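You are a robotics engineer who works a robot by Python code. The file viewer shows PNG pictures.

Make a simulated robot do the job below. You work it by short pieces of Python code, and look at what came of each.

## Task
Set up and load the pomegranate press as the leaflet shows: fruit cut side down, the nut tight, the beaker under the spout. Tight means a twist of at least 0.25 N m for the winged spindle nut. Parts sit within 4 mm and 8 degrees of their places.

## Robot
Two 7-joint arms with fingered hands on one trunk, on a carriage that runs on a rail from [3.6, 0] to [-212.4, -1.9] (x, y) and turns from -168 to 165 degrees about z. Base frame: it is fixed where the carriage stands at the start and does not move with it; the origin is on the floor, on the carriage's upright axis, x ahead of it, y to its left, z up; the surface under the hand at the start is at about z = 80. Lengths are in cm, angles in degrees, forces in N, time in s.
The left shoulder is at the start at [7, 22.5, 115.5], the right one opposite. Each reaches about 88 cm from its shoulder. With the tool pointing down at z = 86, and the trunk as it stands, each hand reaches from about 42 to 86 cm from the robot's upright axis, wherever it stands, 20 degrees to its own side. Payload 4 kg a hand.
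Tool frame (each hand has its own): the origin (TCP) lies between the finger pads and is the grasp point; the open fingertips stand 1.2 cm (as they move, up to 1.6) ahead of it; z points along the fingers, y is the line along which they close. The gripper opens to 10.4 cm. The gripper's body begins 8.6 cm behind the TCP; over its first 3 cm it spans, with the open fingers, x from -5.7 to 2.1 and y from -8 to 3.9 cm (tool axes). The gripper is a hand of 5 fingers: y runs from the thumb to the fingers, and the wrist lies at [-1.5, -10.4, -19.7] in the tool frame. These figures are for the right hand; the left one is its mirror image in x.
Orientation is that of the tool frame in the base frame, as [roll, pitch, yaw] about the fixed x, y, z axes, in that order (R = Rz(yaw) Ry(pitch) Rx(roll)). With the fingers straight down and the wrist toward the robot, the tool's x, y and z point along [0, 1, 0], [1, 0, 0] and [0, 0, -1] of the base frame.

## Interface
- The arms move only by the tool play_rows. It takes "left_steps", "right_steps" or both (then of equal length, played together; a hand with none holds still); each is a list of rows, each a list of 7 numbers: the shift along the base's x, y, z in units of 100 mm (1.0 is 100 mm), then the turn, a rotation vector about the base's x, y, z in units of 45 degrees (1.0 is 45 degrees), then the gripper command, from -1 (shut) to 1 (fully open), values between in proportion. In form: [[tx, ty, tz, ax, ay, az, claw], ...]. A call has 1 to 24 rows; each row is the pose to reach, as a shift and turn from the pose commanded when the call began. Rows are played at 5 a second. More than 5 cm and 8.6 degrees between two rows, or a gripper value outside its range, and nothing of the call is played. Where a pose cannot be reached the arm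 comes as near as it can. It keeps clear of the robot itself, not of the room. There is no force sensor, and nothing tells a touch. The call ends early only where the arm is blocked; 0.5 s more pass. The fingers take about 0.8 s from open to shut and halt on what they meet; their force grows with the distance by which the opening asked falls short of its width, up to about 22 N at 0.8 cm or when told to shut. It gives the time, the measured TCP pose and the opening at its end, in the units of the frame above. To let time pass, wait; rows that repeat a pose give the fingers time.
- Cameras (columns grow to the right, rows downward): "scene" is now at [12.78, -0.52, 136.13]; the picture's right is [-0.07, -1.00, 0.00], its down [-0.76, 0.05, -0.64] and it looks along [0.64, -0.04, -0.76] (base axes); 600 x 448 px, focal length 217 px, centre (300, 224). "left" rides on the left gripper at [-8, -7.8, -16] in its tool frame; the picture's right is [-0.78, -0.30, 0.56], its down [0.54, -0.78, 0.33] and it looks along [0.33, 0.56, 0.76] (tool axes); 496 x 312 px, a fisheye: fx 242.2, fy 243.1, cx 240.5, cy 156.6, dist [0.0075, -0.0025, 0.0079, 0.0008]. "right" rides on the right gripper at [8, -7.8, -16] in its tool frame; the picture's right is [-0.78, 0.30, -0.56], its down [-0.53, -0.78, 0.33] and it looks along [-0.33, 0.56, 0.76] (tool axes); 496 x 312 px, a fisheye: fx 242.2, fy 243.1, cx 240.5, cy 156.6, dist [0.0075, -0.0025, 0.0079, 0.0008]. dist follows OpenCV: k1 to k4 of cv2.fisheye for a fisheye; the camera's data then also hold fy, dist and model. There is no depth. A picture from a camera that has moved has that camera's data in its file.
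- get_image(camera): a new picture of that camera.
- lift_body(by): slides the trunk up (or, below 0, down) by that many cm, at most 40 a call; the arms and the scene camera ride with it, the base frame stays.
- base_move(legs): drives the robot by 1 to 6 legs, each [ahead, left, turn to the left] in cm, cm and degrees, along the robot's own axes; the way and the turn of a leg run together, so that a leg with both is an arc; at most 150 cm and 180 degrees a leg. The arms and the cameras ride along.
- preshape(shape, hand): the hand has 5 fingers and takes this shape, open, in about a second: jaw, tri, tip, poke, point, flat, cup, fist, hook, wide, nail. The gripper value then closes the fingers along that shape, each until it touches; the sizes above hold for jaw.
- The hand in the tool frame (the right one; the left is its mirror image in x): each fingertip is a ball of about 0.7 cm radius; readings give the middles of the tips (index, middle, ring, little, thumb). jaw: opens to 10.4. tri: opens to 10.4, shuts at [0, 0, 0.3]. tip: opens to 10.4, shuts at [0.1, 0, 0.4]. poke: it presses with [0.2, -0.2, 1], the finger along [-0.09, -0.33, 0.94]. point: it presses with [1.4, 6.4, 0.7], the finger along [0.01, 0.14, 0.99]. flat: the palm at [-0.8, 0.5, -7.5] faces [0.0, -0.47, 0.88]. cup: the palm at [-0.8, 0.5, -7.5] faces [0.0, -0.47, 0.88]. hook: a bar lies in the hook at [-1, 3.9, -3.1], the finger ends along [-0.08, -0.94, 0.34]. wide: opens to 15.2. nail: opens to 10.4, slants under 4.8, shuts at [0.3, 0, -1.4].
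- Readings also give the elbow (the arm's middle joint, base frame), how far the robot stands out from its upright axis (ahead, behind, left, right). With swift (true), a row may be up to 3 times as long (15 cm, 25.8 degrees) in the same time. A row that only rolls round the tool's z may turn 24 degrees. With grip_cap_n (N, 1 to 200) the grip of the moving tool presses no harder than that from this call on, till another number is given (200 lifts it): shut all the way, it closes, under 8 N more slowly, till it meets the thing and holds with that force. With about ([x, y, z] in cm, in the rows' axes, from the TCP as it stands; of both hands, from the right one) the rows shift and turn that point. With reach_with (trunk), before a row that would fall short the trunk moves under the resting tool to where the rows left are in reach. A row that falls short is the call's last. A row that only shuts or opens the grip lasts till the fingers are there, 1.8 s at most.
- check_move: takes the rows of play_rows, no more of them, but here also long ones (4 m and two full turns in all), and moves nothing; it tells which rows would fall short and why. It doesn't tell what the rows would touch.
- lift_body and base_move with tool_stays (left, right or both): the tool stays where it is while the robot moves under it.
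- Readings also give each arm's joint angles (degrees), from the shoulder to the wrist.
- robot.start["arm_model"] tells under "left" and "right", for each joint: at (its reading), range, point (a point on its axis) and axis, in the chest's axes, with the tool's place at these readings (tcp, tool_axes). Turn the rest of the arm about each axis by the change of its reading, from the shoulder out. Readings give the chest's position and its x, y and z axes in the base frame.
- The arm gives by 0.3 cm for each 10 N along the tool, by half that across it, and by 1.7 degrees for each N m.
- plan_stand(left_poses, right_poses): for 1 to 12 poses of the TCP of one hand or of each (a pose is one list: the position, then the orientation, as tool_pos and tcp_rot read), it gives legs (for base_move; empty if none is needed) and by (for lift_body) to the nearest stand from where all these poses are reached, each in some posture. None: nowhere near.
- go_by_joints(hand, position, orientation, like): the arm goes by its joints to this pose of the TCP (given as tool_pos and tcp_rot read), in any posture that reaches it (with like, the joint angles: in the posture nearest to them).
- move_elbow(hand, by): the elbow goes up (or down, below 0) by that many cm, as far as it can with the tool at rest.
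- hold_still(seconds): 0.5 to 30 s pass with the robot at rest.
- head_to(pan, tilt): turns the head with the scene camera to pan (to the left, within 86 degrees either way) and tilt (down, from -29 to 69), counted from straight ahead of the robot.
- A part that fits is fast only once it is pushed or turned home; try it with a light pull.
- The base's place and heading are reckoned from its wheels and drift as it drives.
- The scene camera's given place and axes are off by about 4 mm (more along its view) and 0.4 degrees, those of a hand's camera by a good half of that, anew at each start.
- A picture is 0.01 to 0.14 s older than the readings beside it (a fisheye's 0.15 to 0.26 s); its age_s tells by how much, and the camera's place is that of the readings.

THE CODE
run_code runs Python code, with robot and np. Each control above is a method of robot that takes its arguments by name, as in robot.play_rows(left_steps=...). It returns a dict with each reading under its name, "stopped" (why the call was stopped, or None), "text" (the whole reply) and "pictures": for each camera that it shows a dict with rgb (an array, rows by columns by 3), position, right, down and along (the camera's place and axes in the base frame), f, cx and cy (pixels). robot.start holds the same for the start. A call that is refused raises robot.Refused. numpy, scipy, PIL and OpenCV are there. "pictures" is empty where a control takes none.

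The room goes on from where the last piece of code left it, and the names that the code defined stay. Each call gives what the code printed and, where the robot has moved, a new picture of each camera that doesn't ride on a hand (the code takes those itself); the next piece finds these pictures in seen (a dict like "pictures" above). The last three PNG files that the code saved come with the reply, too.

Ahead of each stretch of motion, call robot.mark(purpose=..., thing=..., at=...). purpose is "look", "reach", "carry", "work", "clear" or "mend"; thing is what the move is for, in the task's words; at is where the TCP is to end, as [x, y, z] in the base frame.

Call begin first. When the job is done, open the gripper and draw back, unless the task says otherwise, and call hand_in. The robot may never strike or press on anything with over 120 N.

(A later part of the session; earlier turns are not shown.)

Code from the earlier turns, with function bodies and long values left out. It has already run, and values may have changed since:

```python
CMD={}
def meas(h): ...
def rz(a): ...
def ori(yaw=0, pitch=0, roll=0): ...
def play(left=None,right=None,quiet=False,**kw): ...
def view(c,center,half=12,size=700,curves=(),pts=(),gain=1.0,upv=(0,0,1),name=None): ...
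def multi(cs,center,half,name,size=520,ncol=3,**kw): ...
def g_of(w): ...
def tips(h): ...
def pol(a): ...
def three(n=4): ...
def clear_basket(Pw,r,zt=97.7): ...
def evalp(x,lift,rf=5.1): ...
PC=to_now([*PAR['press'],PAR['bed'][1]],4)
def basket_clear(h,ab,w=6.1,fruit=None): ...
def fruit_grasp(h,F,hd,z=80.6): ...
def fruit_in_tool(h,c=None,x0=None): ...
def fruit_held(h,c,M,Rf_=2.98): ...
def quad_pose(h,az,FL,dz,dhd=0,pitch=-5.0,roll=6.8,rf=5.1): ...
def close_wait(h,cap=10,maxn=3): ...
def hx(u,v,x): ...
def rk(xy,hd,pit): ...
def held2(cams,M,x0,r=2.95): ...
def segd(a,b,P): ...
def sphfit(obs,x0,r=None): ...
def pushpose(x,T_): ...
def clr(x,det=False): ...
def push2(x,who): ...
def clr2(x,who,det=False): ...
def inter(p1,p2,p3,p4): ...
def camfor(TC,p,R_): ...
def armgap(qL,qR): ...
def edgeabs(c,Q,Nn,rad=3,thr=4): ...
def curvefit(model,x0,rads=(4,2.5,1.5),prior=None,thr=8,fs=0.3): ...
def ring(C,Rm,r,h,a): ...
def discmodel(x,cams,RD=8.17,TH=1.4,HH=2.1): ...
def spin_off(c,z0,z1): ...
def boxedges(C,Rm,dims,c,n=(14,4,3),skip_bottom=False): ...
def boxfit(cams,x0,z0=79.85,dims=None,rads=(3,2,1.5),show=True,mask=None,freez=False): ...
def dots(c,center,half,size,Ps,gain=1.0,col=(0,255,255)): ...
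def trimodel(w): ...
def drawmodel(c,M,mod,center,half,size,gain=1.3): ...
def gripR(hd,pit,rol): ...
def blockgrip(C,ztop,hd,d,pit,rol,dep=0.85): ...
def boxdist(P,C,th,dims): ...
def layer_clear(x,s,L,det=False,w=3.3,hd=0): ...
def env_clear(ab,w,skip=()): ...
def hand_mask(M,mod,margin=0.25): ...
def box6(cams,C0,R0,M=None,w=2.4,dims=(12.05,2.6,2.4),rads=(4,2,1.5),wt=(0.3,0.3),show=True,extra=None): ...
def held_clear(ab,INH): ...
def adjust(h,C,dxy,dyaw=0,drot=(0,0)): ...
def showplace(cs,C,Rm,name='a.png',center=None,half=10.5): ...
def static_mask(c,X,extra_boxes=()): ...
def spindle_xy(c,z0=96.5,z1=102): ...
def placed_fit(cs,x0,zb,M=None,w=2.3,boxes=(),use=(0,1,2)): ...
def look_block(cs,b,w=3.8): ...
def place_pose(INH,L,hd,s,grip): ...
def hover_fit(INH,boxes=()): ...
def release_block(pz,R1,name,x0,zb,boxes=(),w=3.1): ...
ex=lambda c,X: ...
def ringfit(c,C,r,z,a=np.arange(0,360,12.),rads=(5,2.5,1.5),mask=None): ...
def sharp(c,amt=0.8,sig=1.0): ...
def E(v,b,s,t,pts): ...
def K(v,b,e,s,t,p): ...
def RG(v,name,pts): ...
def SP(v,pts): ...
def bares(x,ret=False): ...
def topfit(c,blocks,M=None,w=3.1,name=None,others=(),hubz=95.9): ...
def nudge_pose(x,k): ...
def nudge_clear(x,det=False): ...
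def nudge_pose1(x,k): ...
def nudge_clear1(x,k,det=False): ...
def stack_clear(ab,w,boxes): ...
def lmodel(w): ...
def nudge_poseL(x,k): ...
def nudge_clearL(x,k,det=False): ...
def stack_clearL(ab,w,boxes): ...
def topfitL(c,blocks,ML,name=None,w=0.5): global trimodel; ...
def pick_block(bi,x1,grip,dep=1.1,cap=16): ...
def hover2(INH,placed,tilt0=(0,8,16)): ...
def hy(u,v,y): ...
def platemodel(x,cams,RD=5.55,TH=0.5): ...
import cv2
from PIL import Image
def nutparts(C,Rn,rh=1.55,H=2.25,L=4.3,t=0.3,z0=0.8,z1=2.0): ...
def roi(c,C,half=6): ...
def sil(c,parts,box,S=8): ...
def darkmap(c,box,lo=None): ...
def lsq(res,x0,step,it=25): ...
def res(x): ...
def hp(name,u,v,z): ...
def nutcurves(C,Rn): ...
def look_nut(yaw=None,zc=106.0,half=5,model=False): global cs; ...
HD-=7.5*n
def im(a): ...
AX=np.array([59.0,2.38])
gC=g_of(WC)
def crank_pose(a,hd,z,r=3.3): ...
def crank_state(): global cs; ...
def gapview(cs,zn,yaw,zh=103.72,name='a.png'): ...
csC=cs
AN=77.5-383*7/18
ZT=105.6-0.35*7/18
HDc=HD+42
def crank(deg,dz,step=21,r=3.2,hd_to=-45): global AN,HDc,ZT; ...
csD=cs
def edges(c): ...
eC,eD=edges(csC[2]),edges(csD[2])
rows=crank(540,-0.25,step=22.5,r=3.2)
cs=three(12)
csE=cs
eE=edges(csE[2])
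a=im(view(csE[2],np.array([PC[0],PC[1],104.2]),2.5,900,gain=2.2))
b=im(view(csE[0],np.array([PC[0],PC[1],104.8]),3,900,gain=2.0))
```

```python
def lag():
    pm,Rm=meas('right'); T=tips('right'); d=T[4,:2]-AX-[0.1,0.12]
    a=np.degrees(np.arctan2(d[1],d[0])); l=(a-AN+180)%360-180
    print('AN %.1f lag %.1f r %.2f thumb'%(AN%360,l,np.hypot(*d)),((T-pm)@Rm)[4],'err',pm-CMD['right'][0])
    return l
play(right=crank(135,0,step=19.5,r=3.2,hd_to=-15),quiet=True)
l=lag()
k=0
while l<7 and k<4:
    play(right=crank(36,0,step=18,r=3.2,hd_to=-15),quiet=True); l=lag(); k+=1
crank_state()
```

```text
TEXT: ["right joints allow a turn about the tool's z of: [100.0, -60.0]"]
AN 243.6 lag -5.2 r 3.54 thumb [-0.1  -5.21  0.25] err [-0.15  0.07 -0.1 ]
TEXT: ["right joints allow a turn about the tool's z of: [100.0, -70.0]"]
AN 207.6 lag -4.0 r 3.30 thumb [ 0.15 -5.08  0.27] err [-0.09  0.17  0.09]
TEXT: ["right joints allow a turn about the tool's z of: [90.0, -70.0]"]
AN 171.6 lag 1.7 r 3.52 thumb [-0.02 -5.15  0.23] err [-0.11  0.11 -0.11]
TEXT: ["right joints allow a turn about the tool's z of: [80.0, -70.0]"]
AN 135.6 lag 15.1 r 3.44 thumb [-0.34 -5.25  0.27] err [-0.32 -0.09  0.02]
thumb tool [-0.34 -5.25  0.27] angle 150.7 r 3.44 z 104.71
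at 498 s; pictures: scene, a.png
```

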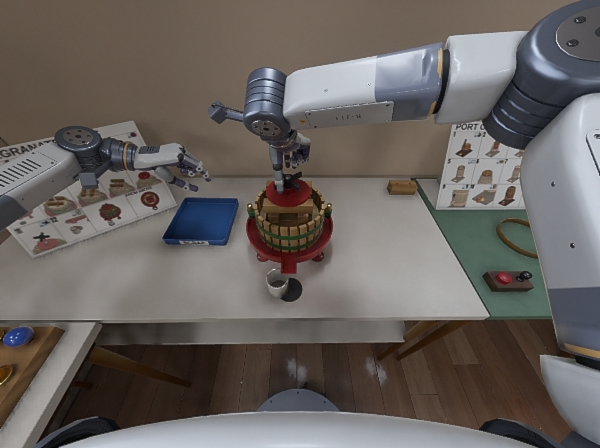

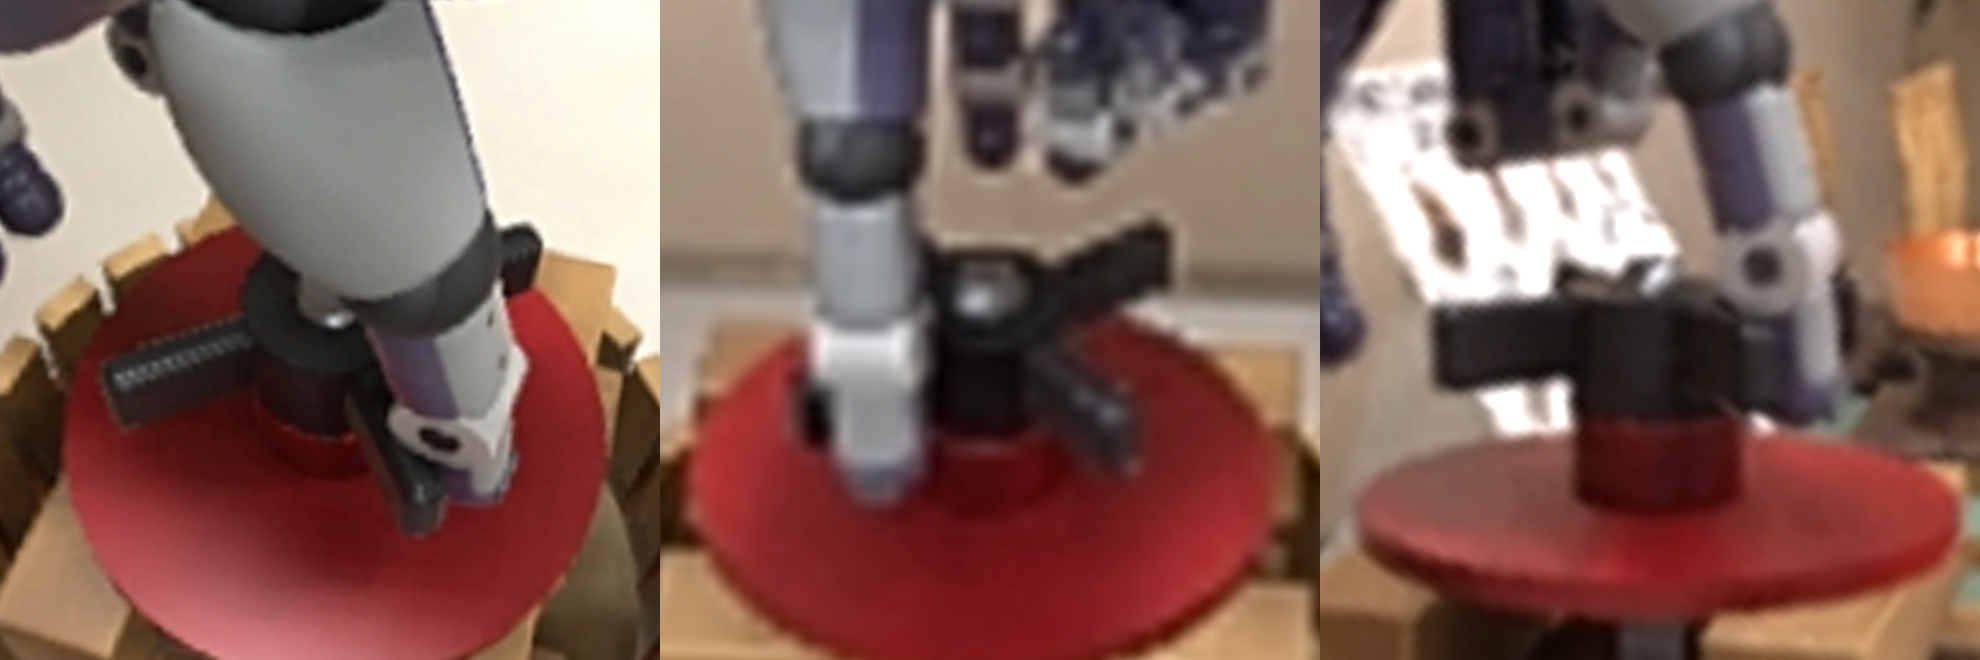

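```python
cs=three(12); csF=cs
def nutyaw(c,zn=103.62,y0=40,C=(58.93,2.38)):
    b=roi(c,np.array([C[0],C[1],zn]),4.6); u0,v0,u1,v1=b
    I=c['rgb'][v0:v1,u0:u1].astype(float)
    return b,I
cv=nutcurves(np.array([58.95,2.4,103.62]),rz(40))
multi(cs,np.array([PC[0],PC[1],104.5]),5.5,'a.png',size=660,ncol=3,gain=1.9,curves=cv)
a=im(view(csD[1],np.array([PC[0]-3,PC[1],92]),17,900,gain=1.4)); b=im(view(csF[1],np.array([PC[0]-3,PC[1],92]),17,900,gain=1.4))
Image.fromarray(np.hstack([a,b])).save('b.png')
def shift(a,b,sl):
    A=a[sl].mean(2).astype(np.float32); B=b[sl].mean(2).astype(np.float32)
    w=cv2.createHanningWindow(A.shape[::-1],cv2.CV_32F)
    M=np.eye(2,3,dtype=np.float32)
    cc,M=cv2.findTransformECC(A,B,M,cv2.MOTION_TRANSLATION,(3,100,1e-6),None,5)
    return M[:,2]*34/900
print('press',shift(a,b,np.s_[380:680,150:750]),'beaker',shift(a,b,np.s_[760:895,250:600]))
pm,Rm=meas('right'); print(Rm, np.degrees(np.arctan2(Rm[1,1],Rm[0,1])), tips('right'))
```

```text
press [-0.02 -0.02] beaker [-0.04 -0.03]
[[ 0.25  0.97 -0.  ]
 [ 0.97 -0.25 -0.  ]
 [-0.    0.   -1.  ]] -14.600000000000001 [[ 66.3    2.78 104.57]
 [ 65.94   1.1  104.51]
 [ 59.96   0.94 110.62]
 [ 59.64  -0.12 111.17]
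 [ 56.1    4.18 104.71]]
at 498 s; pictures: a.png, b.png
```

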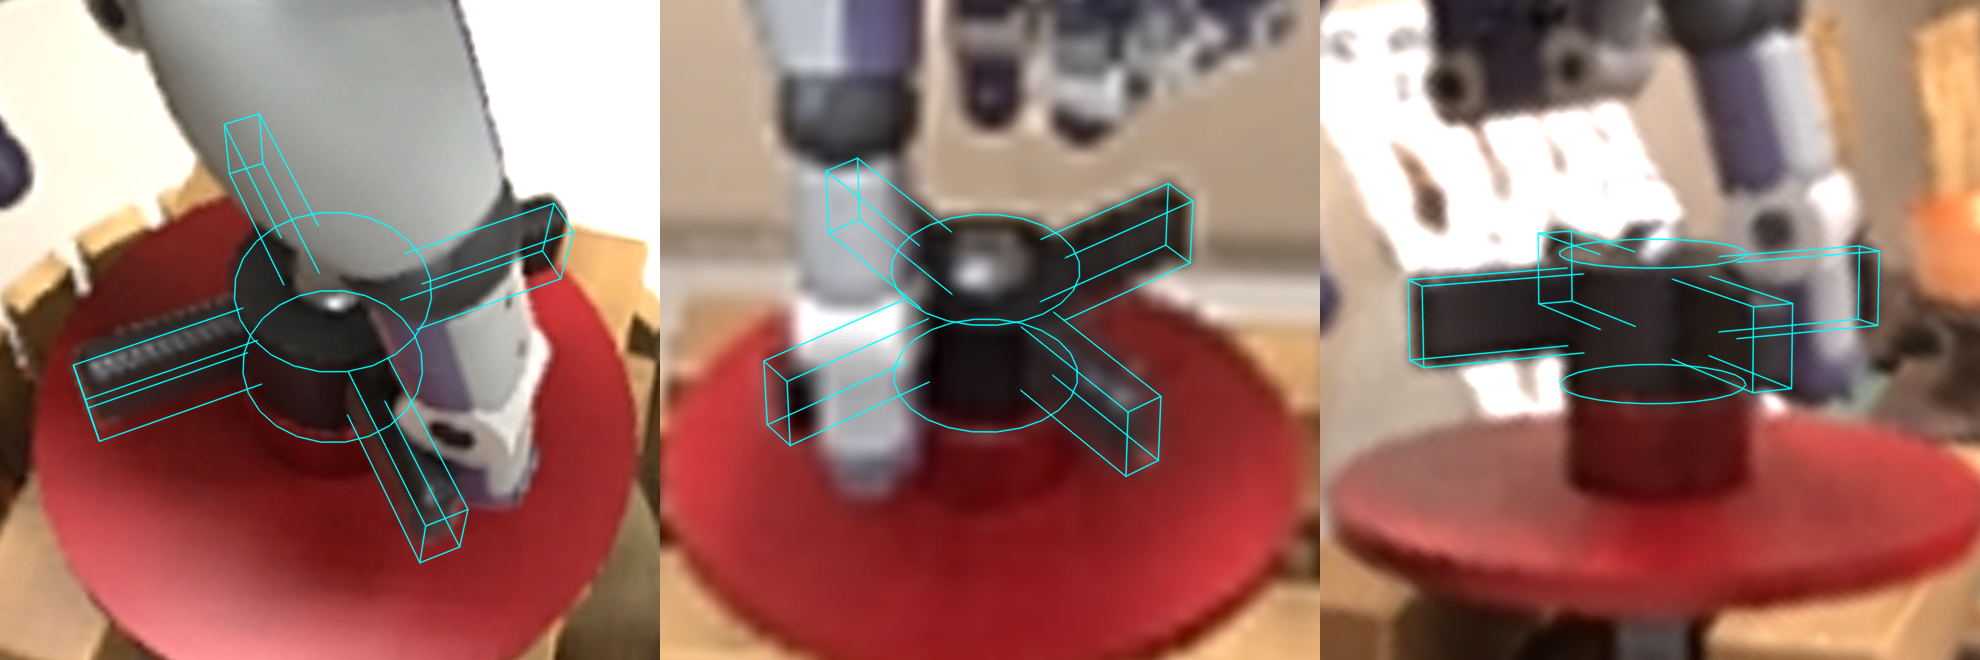

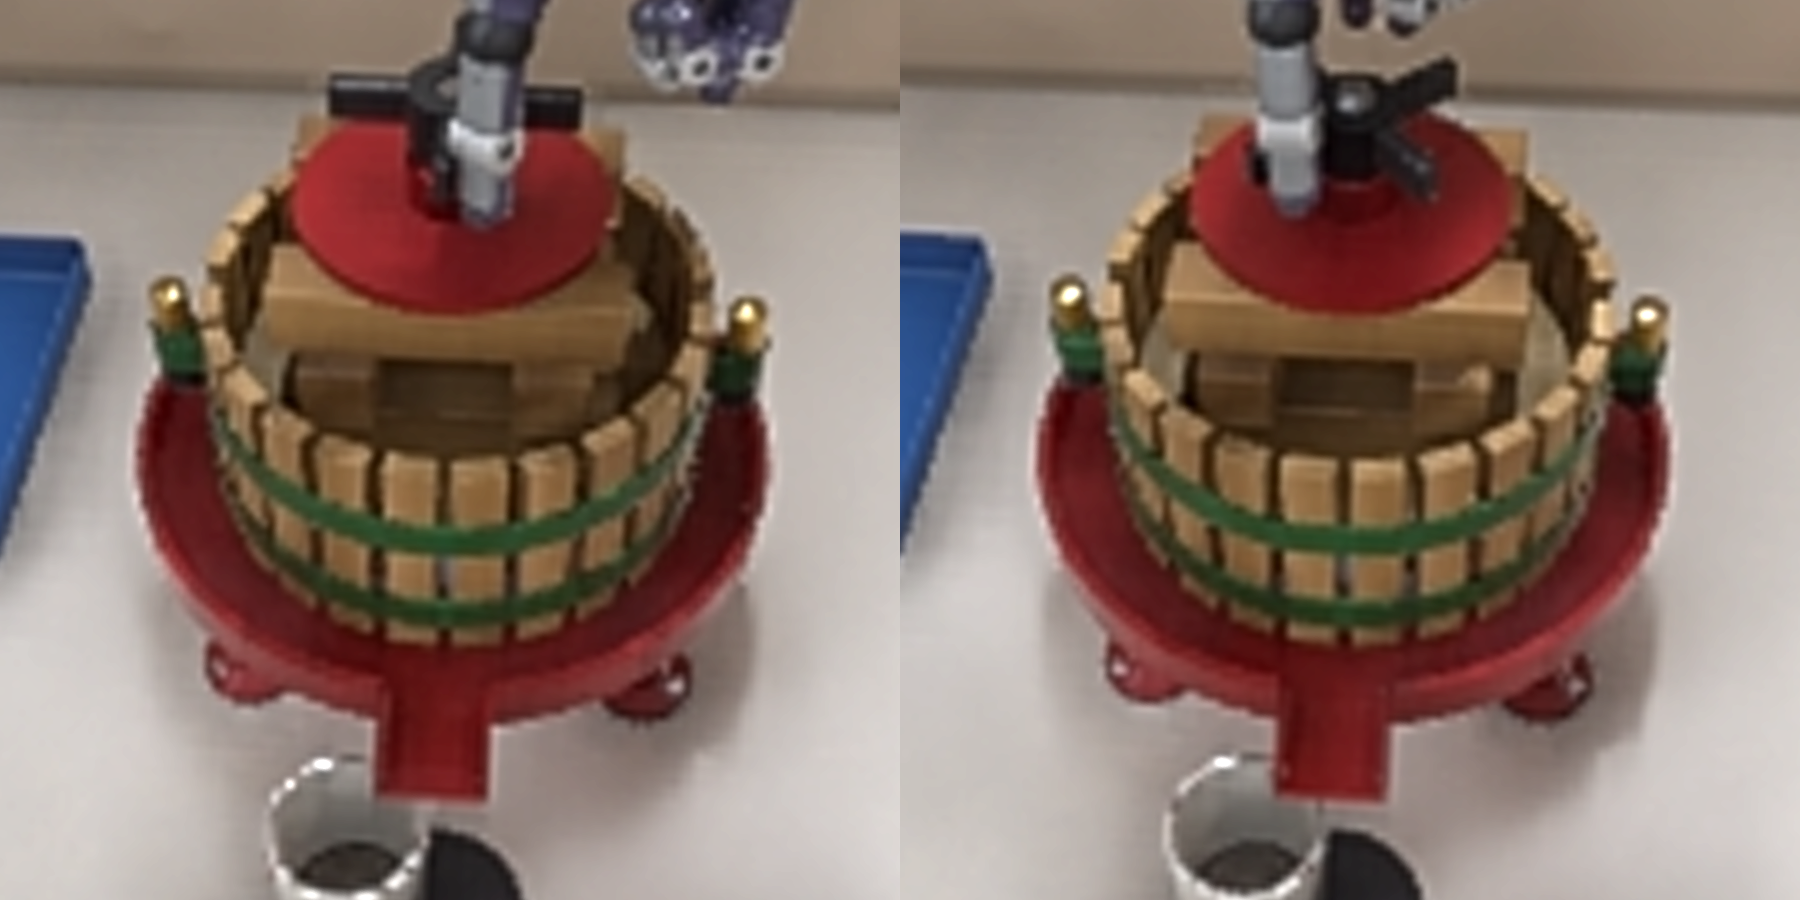

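```python
robot.mark(purpose='work',thing='winged spindle nut',at=[59.2,2.75,104.95])
p0,R0=CMD['right']; print(p0)
def pair_pose(a,r,hd,w,z=104.95):
    R_=ori(hd,0,0)
    tp=np.array([59.18,2.42])+r*np.array([np.cos(np.radians(a)),np.sin(np.radians(a))])
    return np.r_[tp+(w/2+0.78)*R_[:2,1],z],R_,g_of(w)
rows=[pair_pose(155,3.4,-14,8.6),pair_pose(163,3.4,-13,7.7),pair_pose(164,3.35,-12,6.8),pair_pose(164,3.3,-12,5.9),pair_pose(163,3.2,-12,5.1),pair_pose(161,3.1,-14,4.5),pair_pose(156,3.05,-18,4.5),pair_pose(151,3.05,-22,4.5)]
for r_ in rows: print(r_[0])
play(right=rows)
def tq():
    pm,Rm=meas('right'); T=tips('right'); pc,Rc=CMD['right']
    from scipy.spatial.transform import Rotation as Rot
    rv=np.degrees(Rot.from_matrix(Rm@Rc.T).as_rotvec())
    d=T[[0,1,4],:2]-[59.1,2.5]
    print('rotvec err',rv,'pos err',pm-pc); print('tool',((T-pm)@Rm)[[0,1,4]].ravel()); print('polar',np.degrees(np.arctan2(d[:,1],d[:,0])),np.hypot(*d.T))
    return rv
tq()
cs=three(8); csG=cs
multi(cs,np.array([PC[0],PC[1],104.5]),5.5,'a.png',size=660,ncol=3,gain=1.9,curves=cv)
```

```text
[ 61.59   3.28 104.96]
[ 61.03   2.63 104.95]
[ 60.44   2.37 104.95]
[ 60.05   2.47 104.95]
[ 59.66   2.55 104.95]
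[ 59.38   2.66 104.95]
[ 59.19   2.7  104.95]
[ 59.28   2.72 104.95]
[ 59.32   2.76 104.95]
TEXT: ["right joints allow a turn about the tool's z of: [80.0, -80.0]"]
right t 499.9 pos [ 59.2    2.93 104.86] err [-0.12  0.17 -0.09] rot err 0.2 w 4.6 J [118.0, 6.6, -108.2, 92.5, -98.8, 84.2, -73.8] elb [40.51, -24.77, 131.82]
rotvec err [ 0.15 -0.17 -0.1 ] pos err [-0.12  0.17 -0.09]
tool [ 0.92  2.94  0.39 -0.92  3.08  0.4  -0.02 -3.17  0.26]
polar [  3.2  -31.2  150.56] [3.18 3.05 3.27]
at 500 s; pictures: scene, a.png
```

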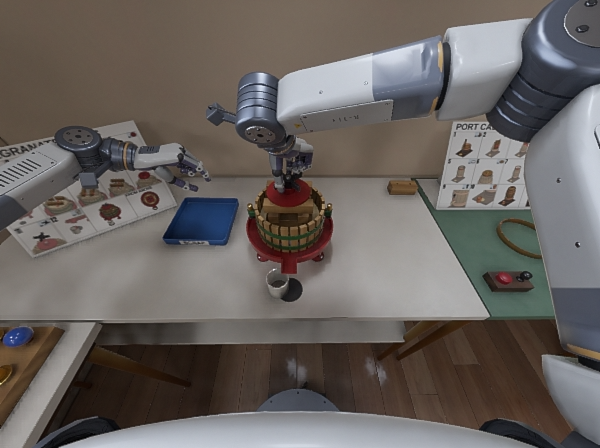

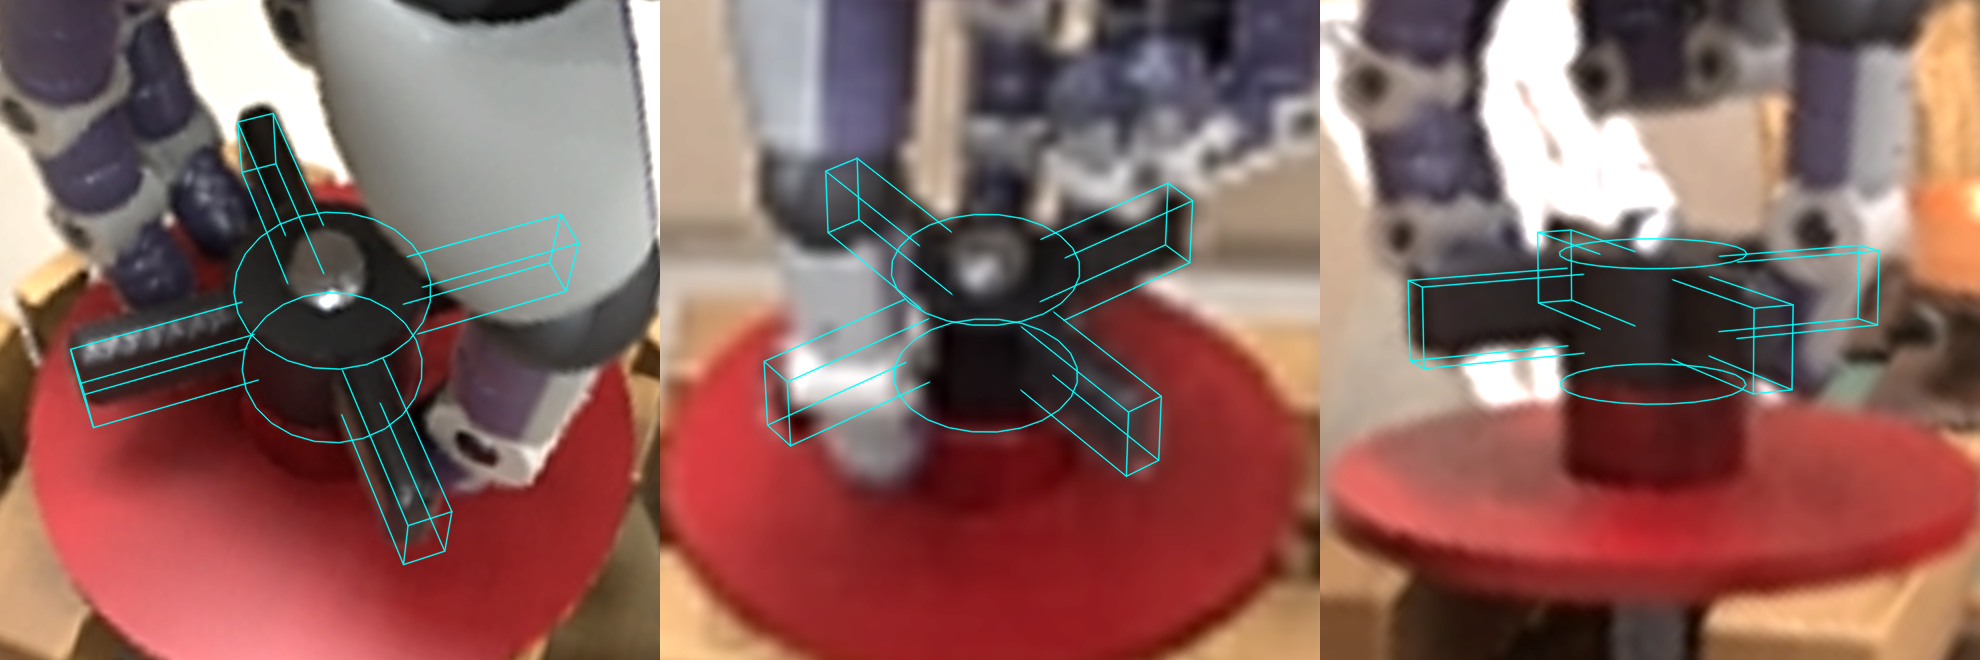

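```python
TW=0
def twist(d):
    global TW
    n=int(np.ceil(d/3)); rows=[pair_pose(151-(TW+d*(k+1)/n),3.05,-22-(TW+d*(k+1)/n),4.5) for k in range(n)]
    TW+=d; play(right=rows,quiet=True); print('TW',TW); return tq()
rv=twist(9)
if rv[2]<0.9: rv=twist(6)
cs=three(8); csH=cs
multi(cs,np.array([PC[0],PC[1],104.5]),5.5,'a.png',size=660,ncol=3,gain=1.9,curves=cv)
```

```text
TEXT: ["right joints allow a turn about the tool's z of: [70.0, -90.0]"]
TW 9
rotvec err [-0.05 -0.09  0.3 ] pos err [-0.01  0.05 -0.03]
tool [ 0.92  2.94  0.39 -0.87  3.02  0.4   0.03 -3.1   0.42]
polar [ -7.35 -39.66 141.54] [3.29 3.13 3.05]
TEXT: ["right joints allow a turn about the tool's z of: [70.0, -90.0]"]
TW 15
rotvec err [ 0.1 -0.2  0.8] pos err [-0.02  0.05 -0.04]
tool [ 0.92  2.94  0.39 -0.87  3.02  0.4  -0.01 -3.06  0.3 ]
polar [-12.71 -45.01 136.54] [3.29 3.13 3.01]
at 502 s; pictures: scene, a.png
```

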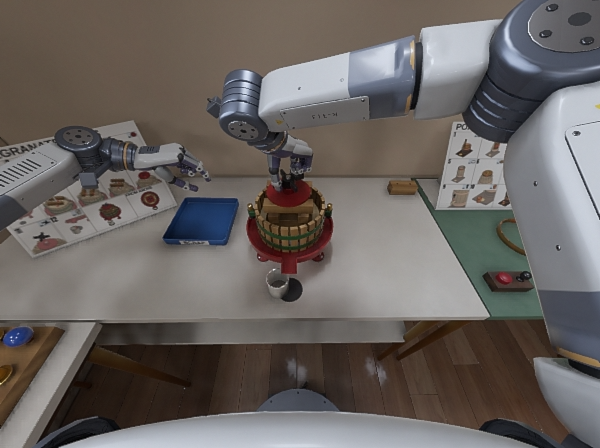

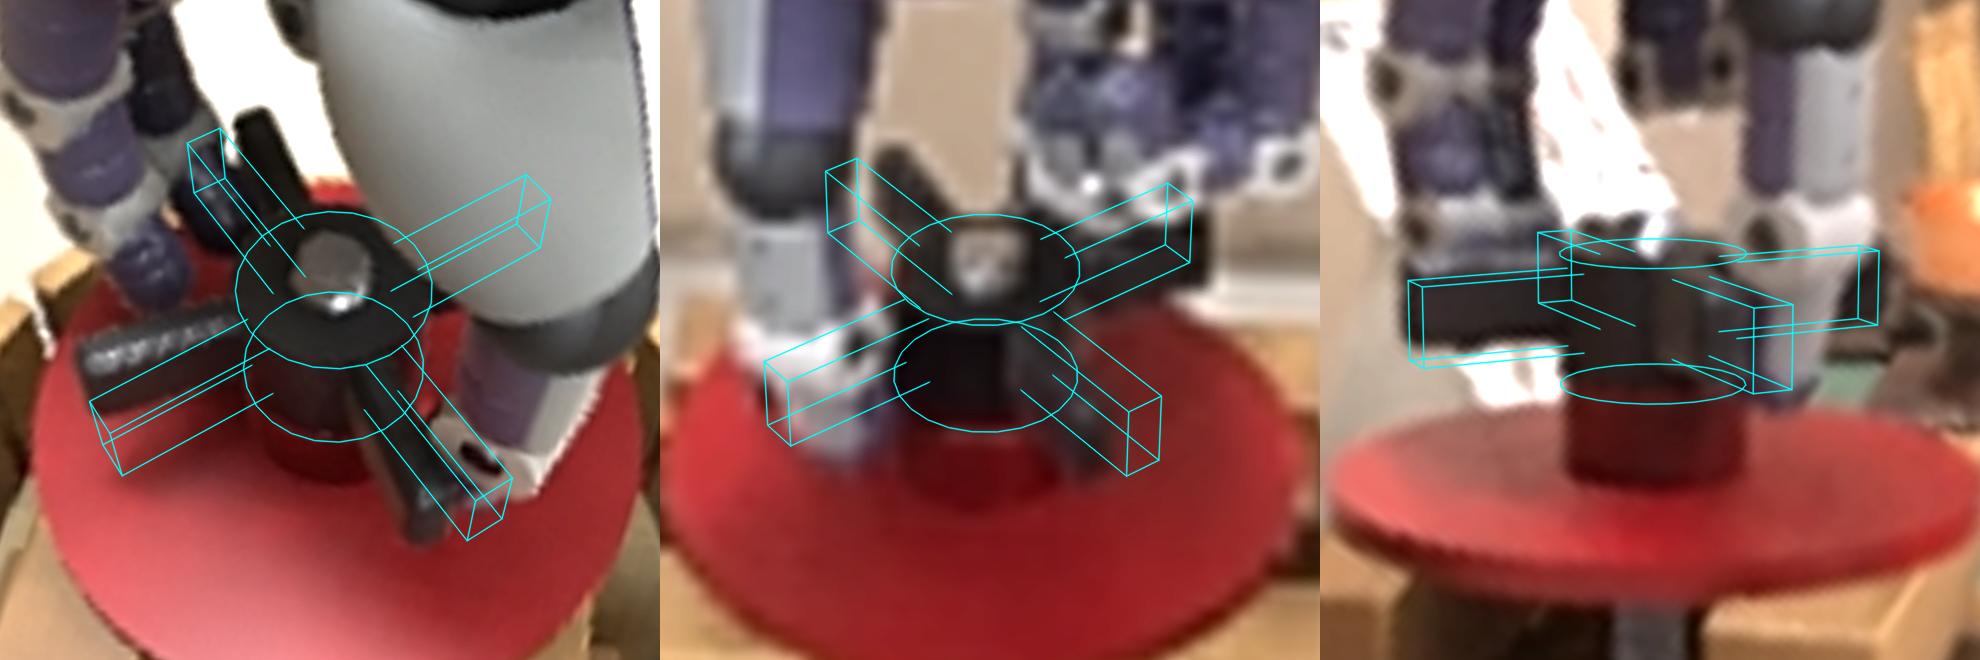

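```python
rv=twist(5)
cs=three(8); csI=cs
cv27=nutcurves(np.array([58.95,2.4,103.62]),rz(27))
multi(cs,np.array([PC[0],PC[1],104.5]),5.5,'a.png',size=660,ncol=3,gain=1.9,curves=cv27)
a=im(view(csD[1],np.array([PC[0]-3,PC[1],92]),17,900,gain=1.4)); b=im(view(csI[1],np.array([PC[0]-3,PC[1],92]),17,900,gain=1.4))
Image.fromarray(np.hstack([a,b])).save('b.png')
print('press',shift(a,b,np.s_[380:680,150:750]),'spout',shift(a,b,np.s_[680:810,370:520]),'beaker',shift(a,b,np.s_[760:895,250:600]))
```

```text
TEXT: ["right joints allow a turn about the tool's z of: [60.0, -100.0]"]
TW 20
rotvec err [ 0.07 -0.07  0.8 ] pos err [-0.13  0.04 -0.1 ]
tool [ 0.92  2.94  0.39 -0.73  2.98  0.45 -0.11 -3.11  0.25]
polar [-18.57 -49.31 135.21] [3.18 3.01 3.12]
press [-0.03 -0.03] spout [-0.02  0.  ] beaker [-0.01  0.01]
at 503 s; pictures: scene, a.png, b.png
```

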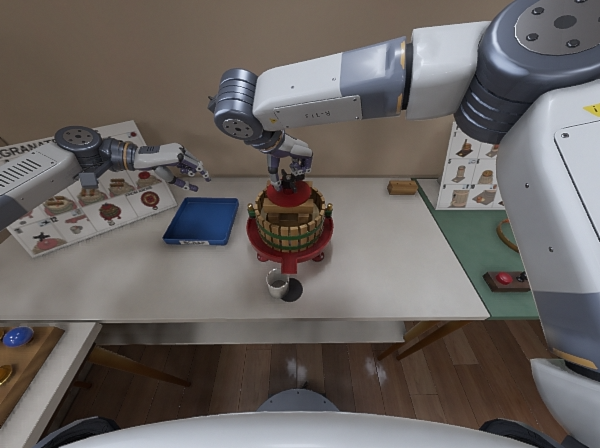

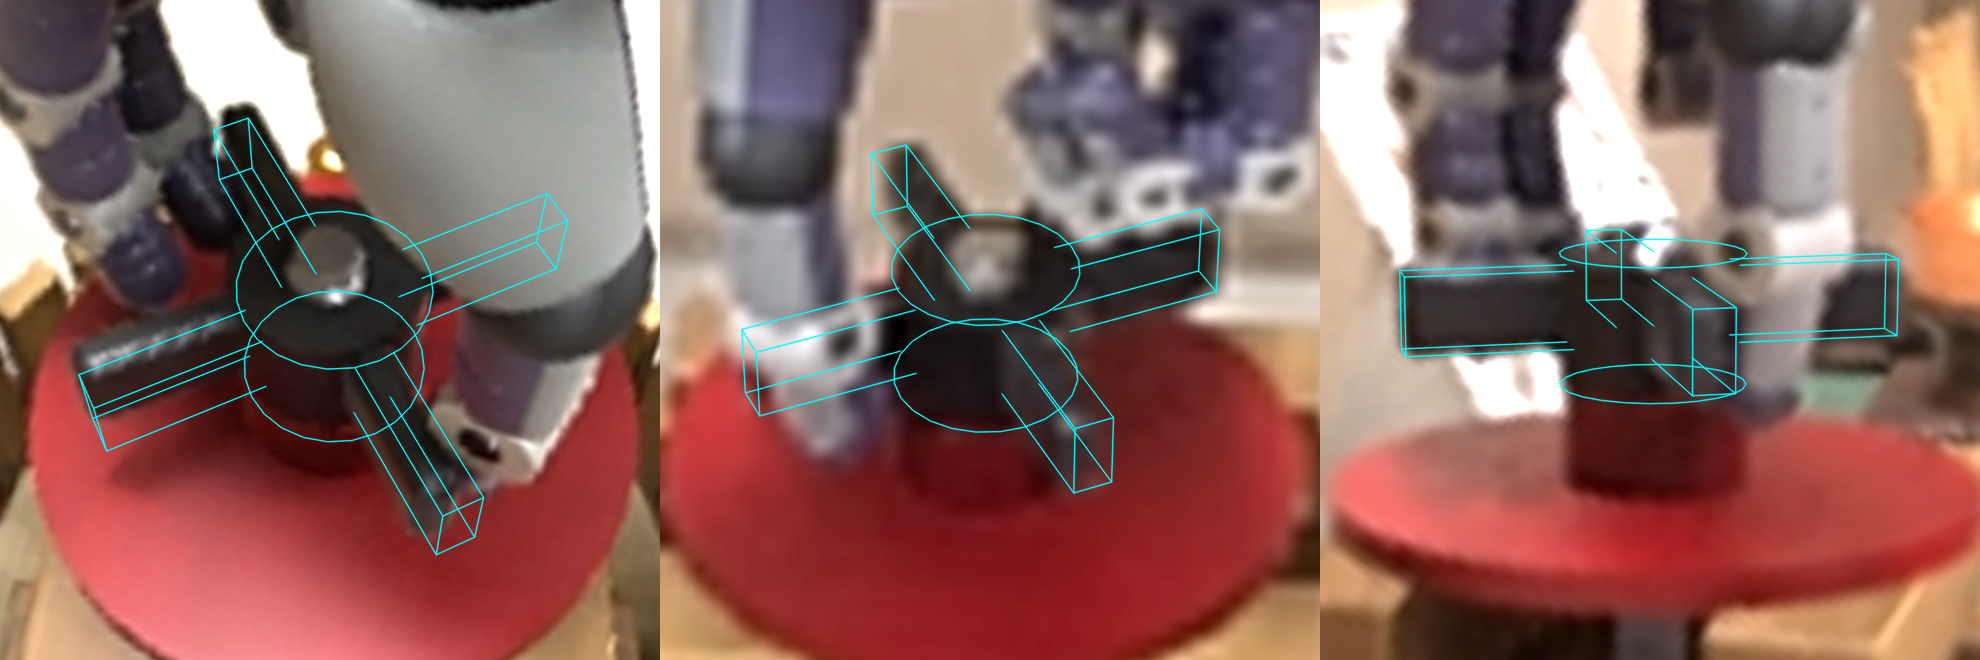

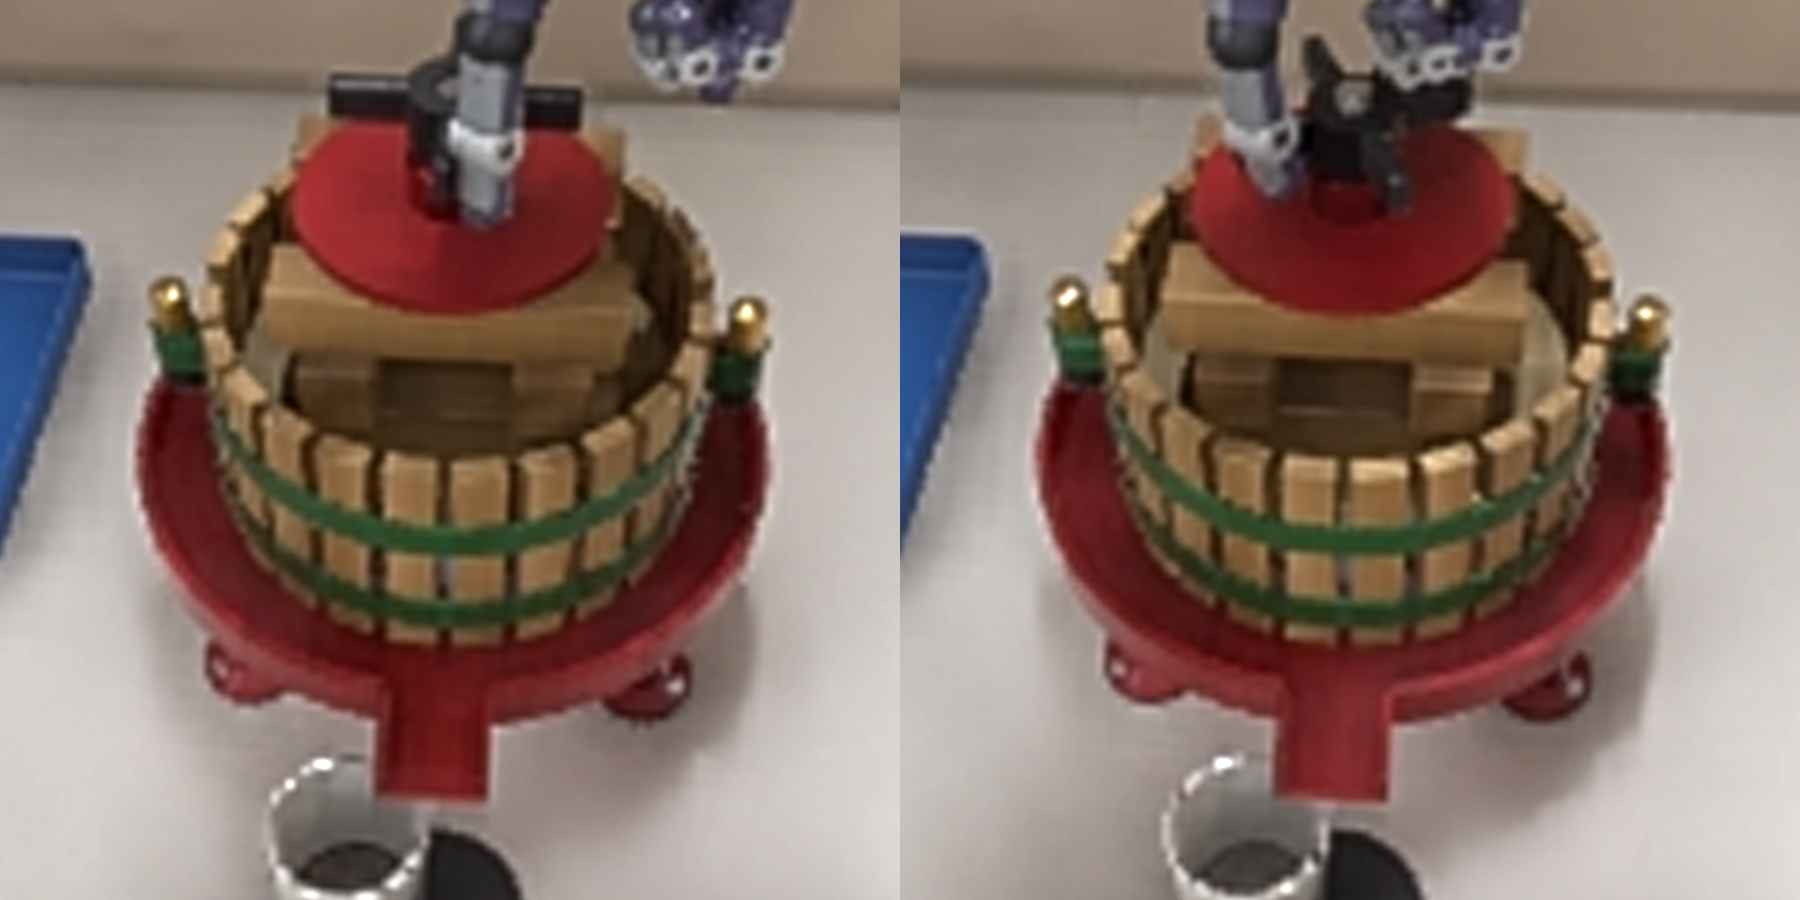

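```python
rv=twist(7)
cs=three(8); csJ=cs
cv24=nutcurves(np.array([58.95,2.4,103.62]),rz(23))
multi(cs,np.array([PC[0],PC[1],104.5]),5.5,'a.png',size=660,ncol=3,gain=1.9,curves=cv24)
b=im(view(csJ[1],np.array([PC[0]-3,PC[1],92]),17,900,gain=1.4))
print('press',shift(a,b,np.s_[380:680,150:750]),'spout',shift(a,b,np.s_[680:810,370:520]),'blocks',shift(a,b,np.s_[300:430,250:650]),'beaker',shift(a,b,np.s_[760:895,250:600]))
```

```text
TEXT: ["right joints allow a turn about the tool's z of: [60.0, -100.0]"]
TW 27
rotvec err [-0.01 -0.14  0.5 ] pos err [ 0.03  0.2  -0.25]
tool [ 0.92  2.94  0.39 -0.87  3.02  0.31 -0.11 -3.11  0.25]
polar [-22.15 -54.92 123.82] [3.27 3.03 3.15]
press [-0.03 -0.03] spout [-0.  0.] blocks [-0.11 -0.02] beaker [0. 0.]
at 504 s; pictures: scene, a.png
```

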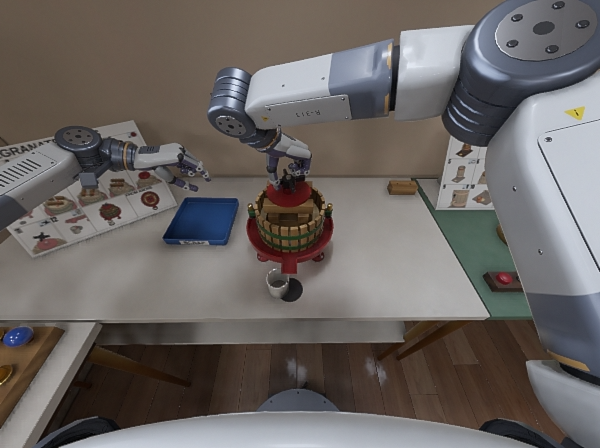

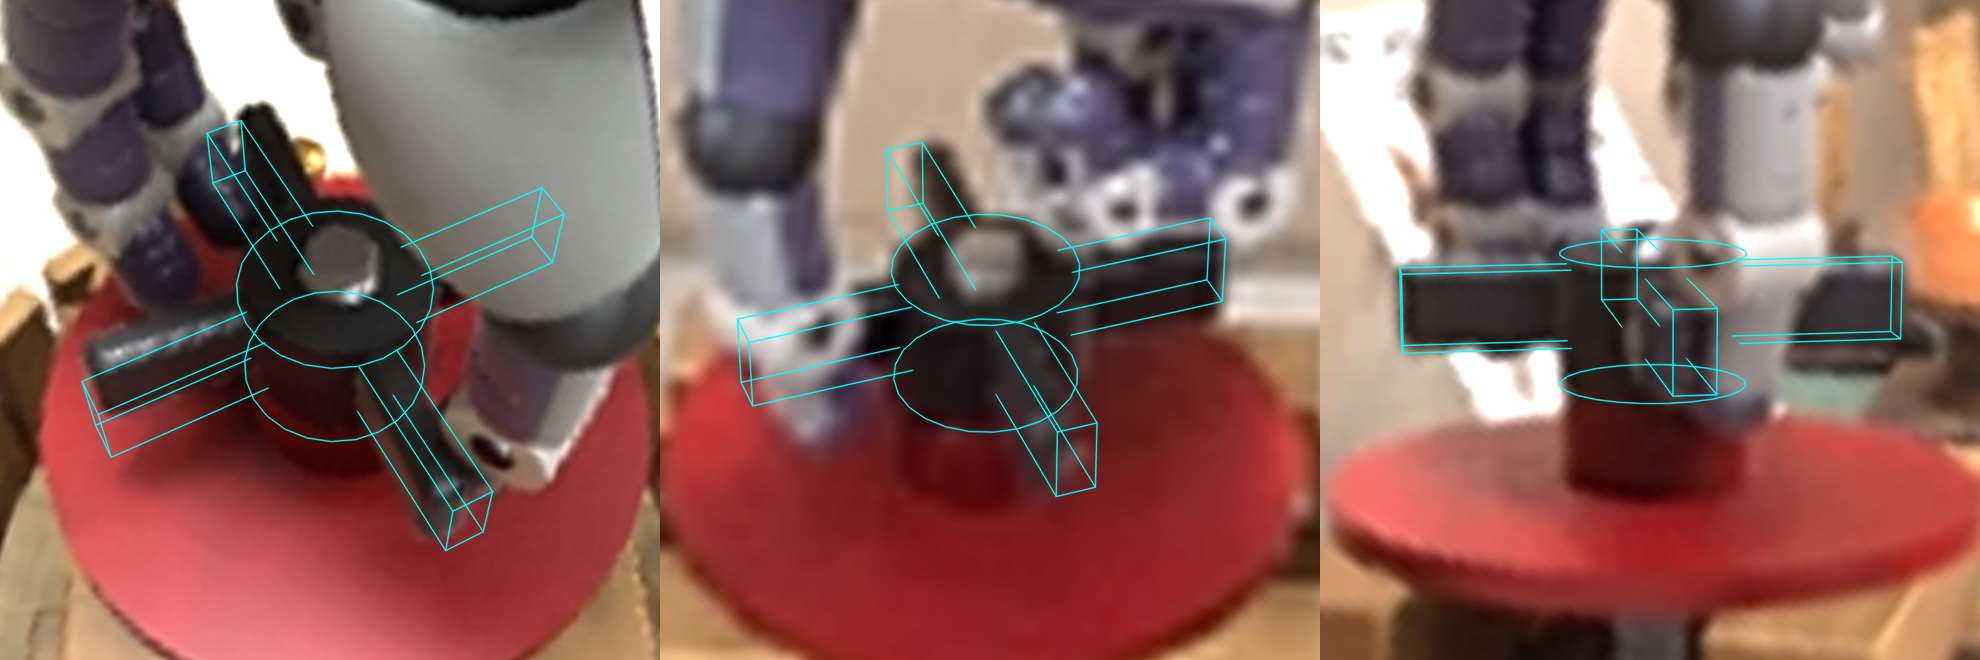

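```python
cs=three(12); csJ=cs
T1=[im(view(c[1],np.array([PC[0]-2,PC[1],99.5]),9,660,gain=1.6)) for c in (csD,csF,csJ)]
T2=[im(view(c[2],np.array([PC[0],PC[1],100.5]),9,660,gain=1.6)) for c in (csD,csF,csJ)]
Image.fromarray(np.vstack([np.hstack(T1),np.hstack(T2)])).save('a.png')
def sh2(A,B,sl):
    A=A[sl].mean(2).astype(np.float32); B=B[sl].mean(2).astype(np.float32)
    M=np.eye(2,3,dtype=np.float32)
    cc,M=cv2.findTransformECC(A,B,M,cv2.MOTION_TRANSLATION,(3,100,1e-6),None,5)
    return np.round(M[:,2]*18/660,2)
for k in (1,2):
    print(k,'scene: near block L end',sh2(T1[0],T1[k],np.s_[310:430,40:140]),'R end',sh2(T1[0],T1[k],np.s_[320:440,520:640]),'staves',sh2(T1[0],T1[k],np.s_[560:655,100:560]))
    print(k,'left: block A',sh2(T2[0],T2[k],np.s_[350:470,60:220]),'block B',sh2(T2[0],T2[k],np.s_[380:500,360:560]),'staves',sh2(T2[0],T2[k],np.s_[520:655,60:600]))
```

```text
1 scene: near block L end [-0.01 -0.01] R end [ 0.07 -0.04] staves [-0.01 -0.  ]
1 left: block A [-0.18  0.13] block B [-0.14  0.14] staves [-0.14  0.12]
2 scene: near block L end [-0.05  0.01] R end [ 0.04 -0.02] staves [-0.    0.02]
2 left: block A [-0.19  0.13] block B [-0.2   0.12] staves [-0.15  0.07]
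at 504 s; pictures: a.png
```

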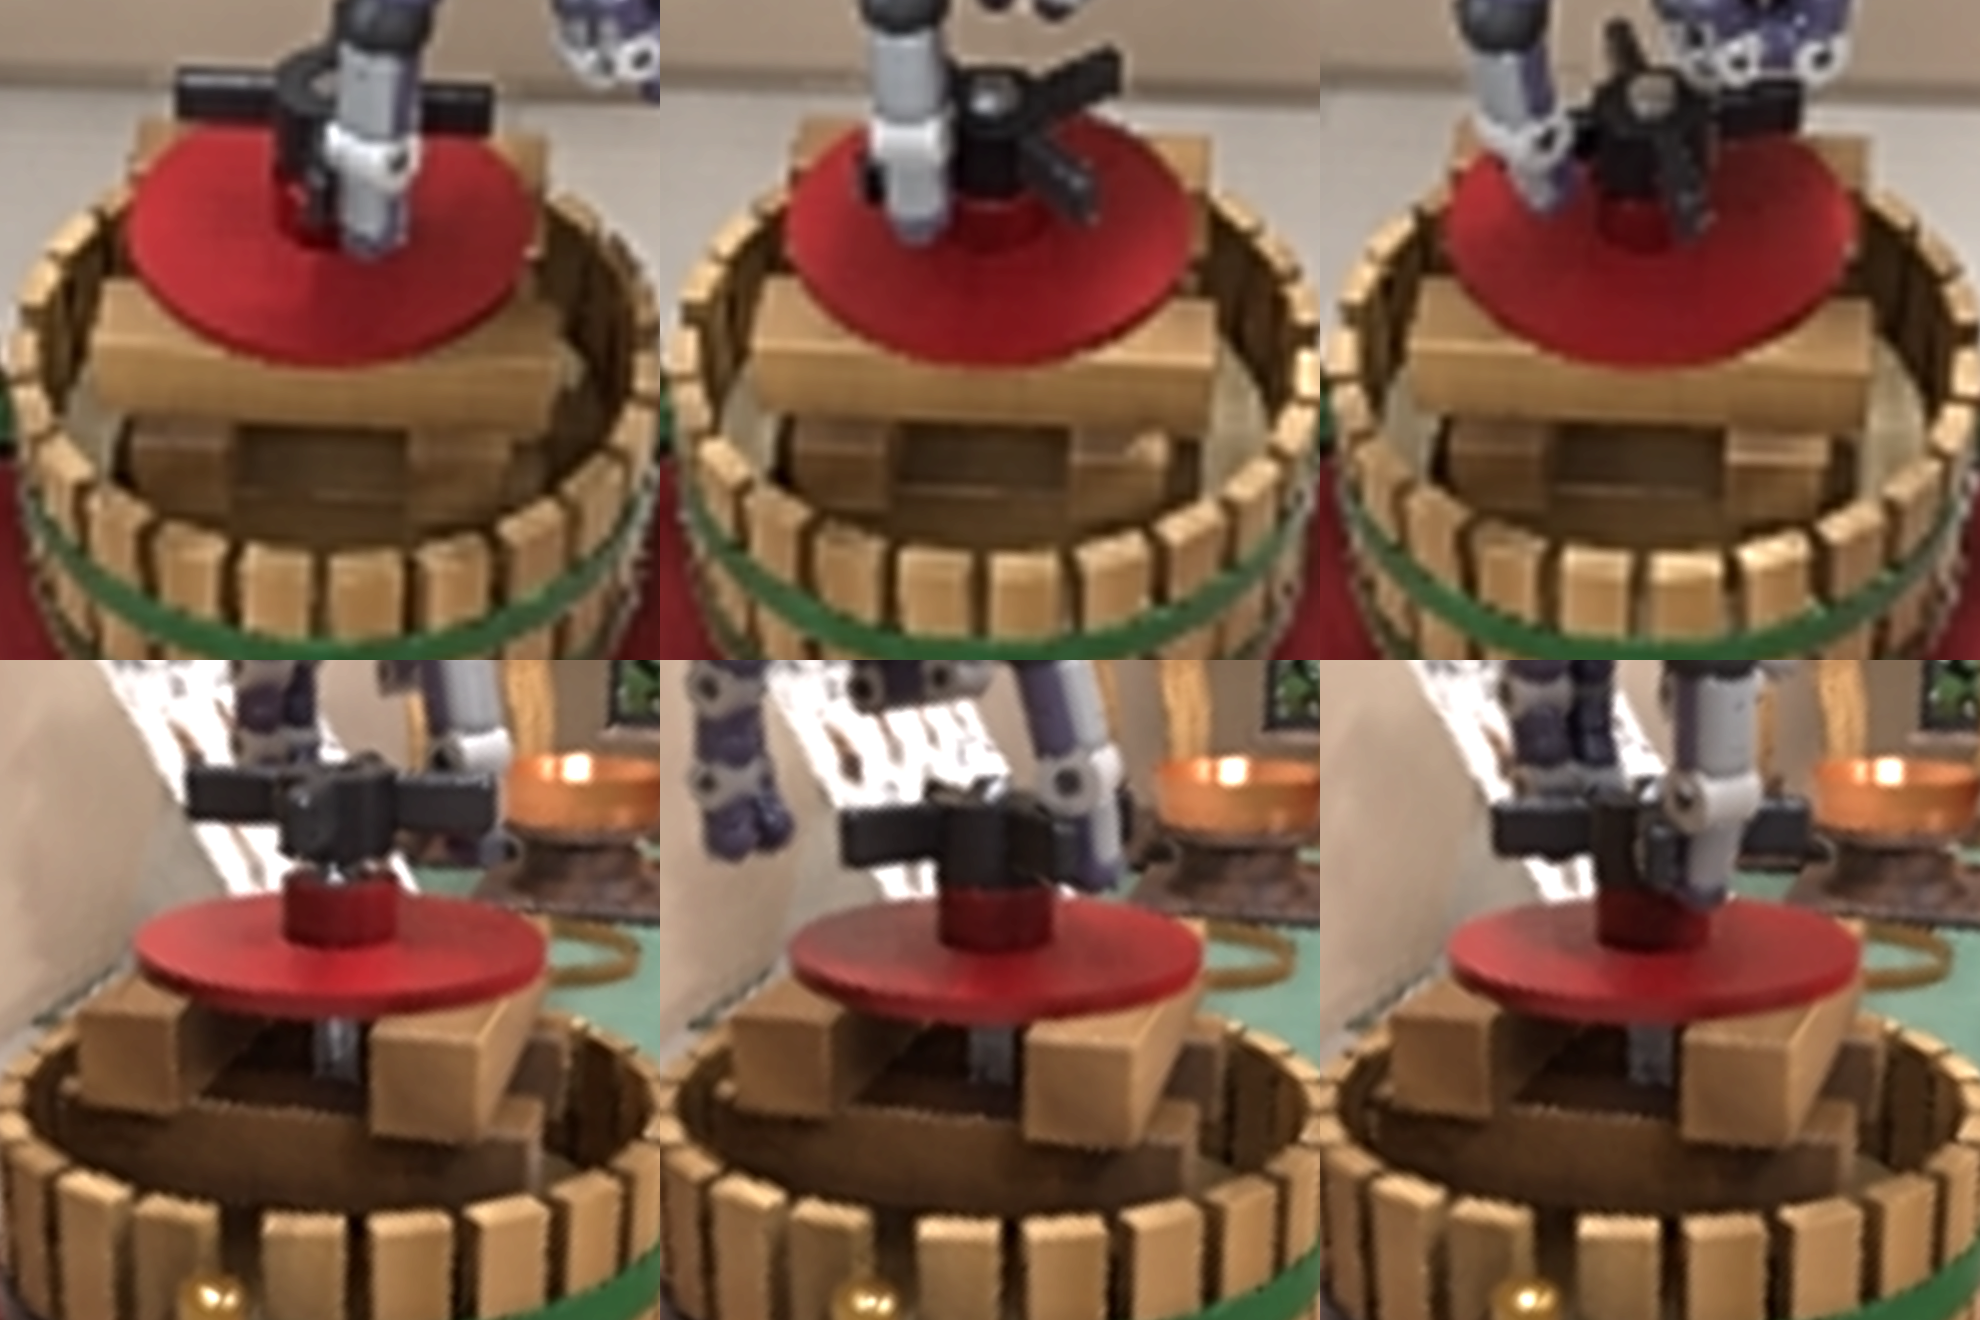

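```python
rv=twist(12)
cs=three(8); csK=cs
def blockshift(cs):
    A=im(view(cs[1],np.array([PC[0]-2,PC[1],99.5]),9,660,gain=1.6)); B=im(view(cs[2],np.array([PC[0],PC[1],100.5]),9,660,gain=1.6))
    print('scene: L end',sh2(T1[0],A,np.s_[310:430,40:140]),'R end',sh2(T1[0],A,np.s_[320:440,520:640]),'staves',sh2(T1[0],A,np.s_[560:655,100:560]))
    print('left: A',sh2(T2[0],B,np.s_[350:470,60:220]),'B',sh2(T2[0],B,np.s_[380:500,360:560]),'staves',sh2(T2[0],B,np.s_[520:655,60:600]),'plate',sh2(T2[0],B,np.s_[250:330,120:230]))
blockshift(cs)
multi(cs,np.array([PC[0],PC[1],104.5]),5.5,'a.png',size=660,ncol=3,gain=1.9,curves=nutcurves(np.array([58.95,2.4,103.62]),rz(10)))
```

```text
TEXT: ["right joints allow a turn about the tool's z of: [40.0, -120.0]"]
TW 39
rotvec err [-0.08 -0.27  0.9 ] pos err [-0.07  0.12  0.05]
tool [ 0.92  2.94  0.39 -0.81  3.01  0.37 -0.22 -3.15  0.28]
polar [-35.68 -67.8  116.55] [3.21 3.02 3.18]
scene: L end [-0.07  0.08] R end [ 0.03 -0.  ] staves [-0.01  0.01]
left: A [-0.22  0.08] B [-0.18  0.1 ] staves [-0.12  0.04] plate [-0.08  0.14]
at 505 s; pictures: scene, a.png
```

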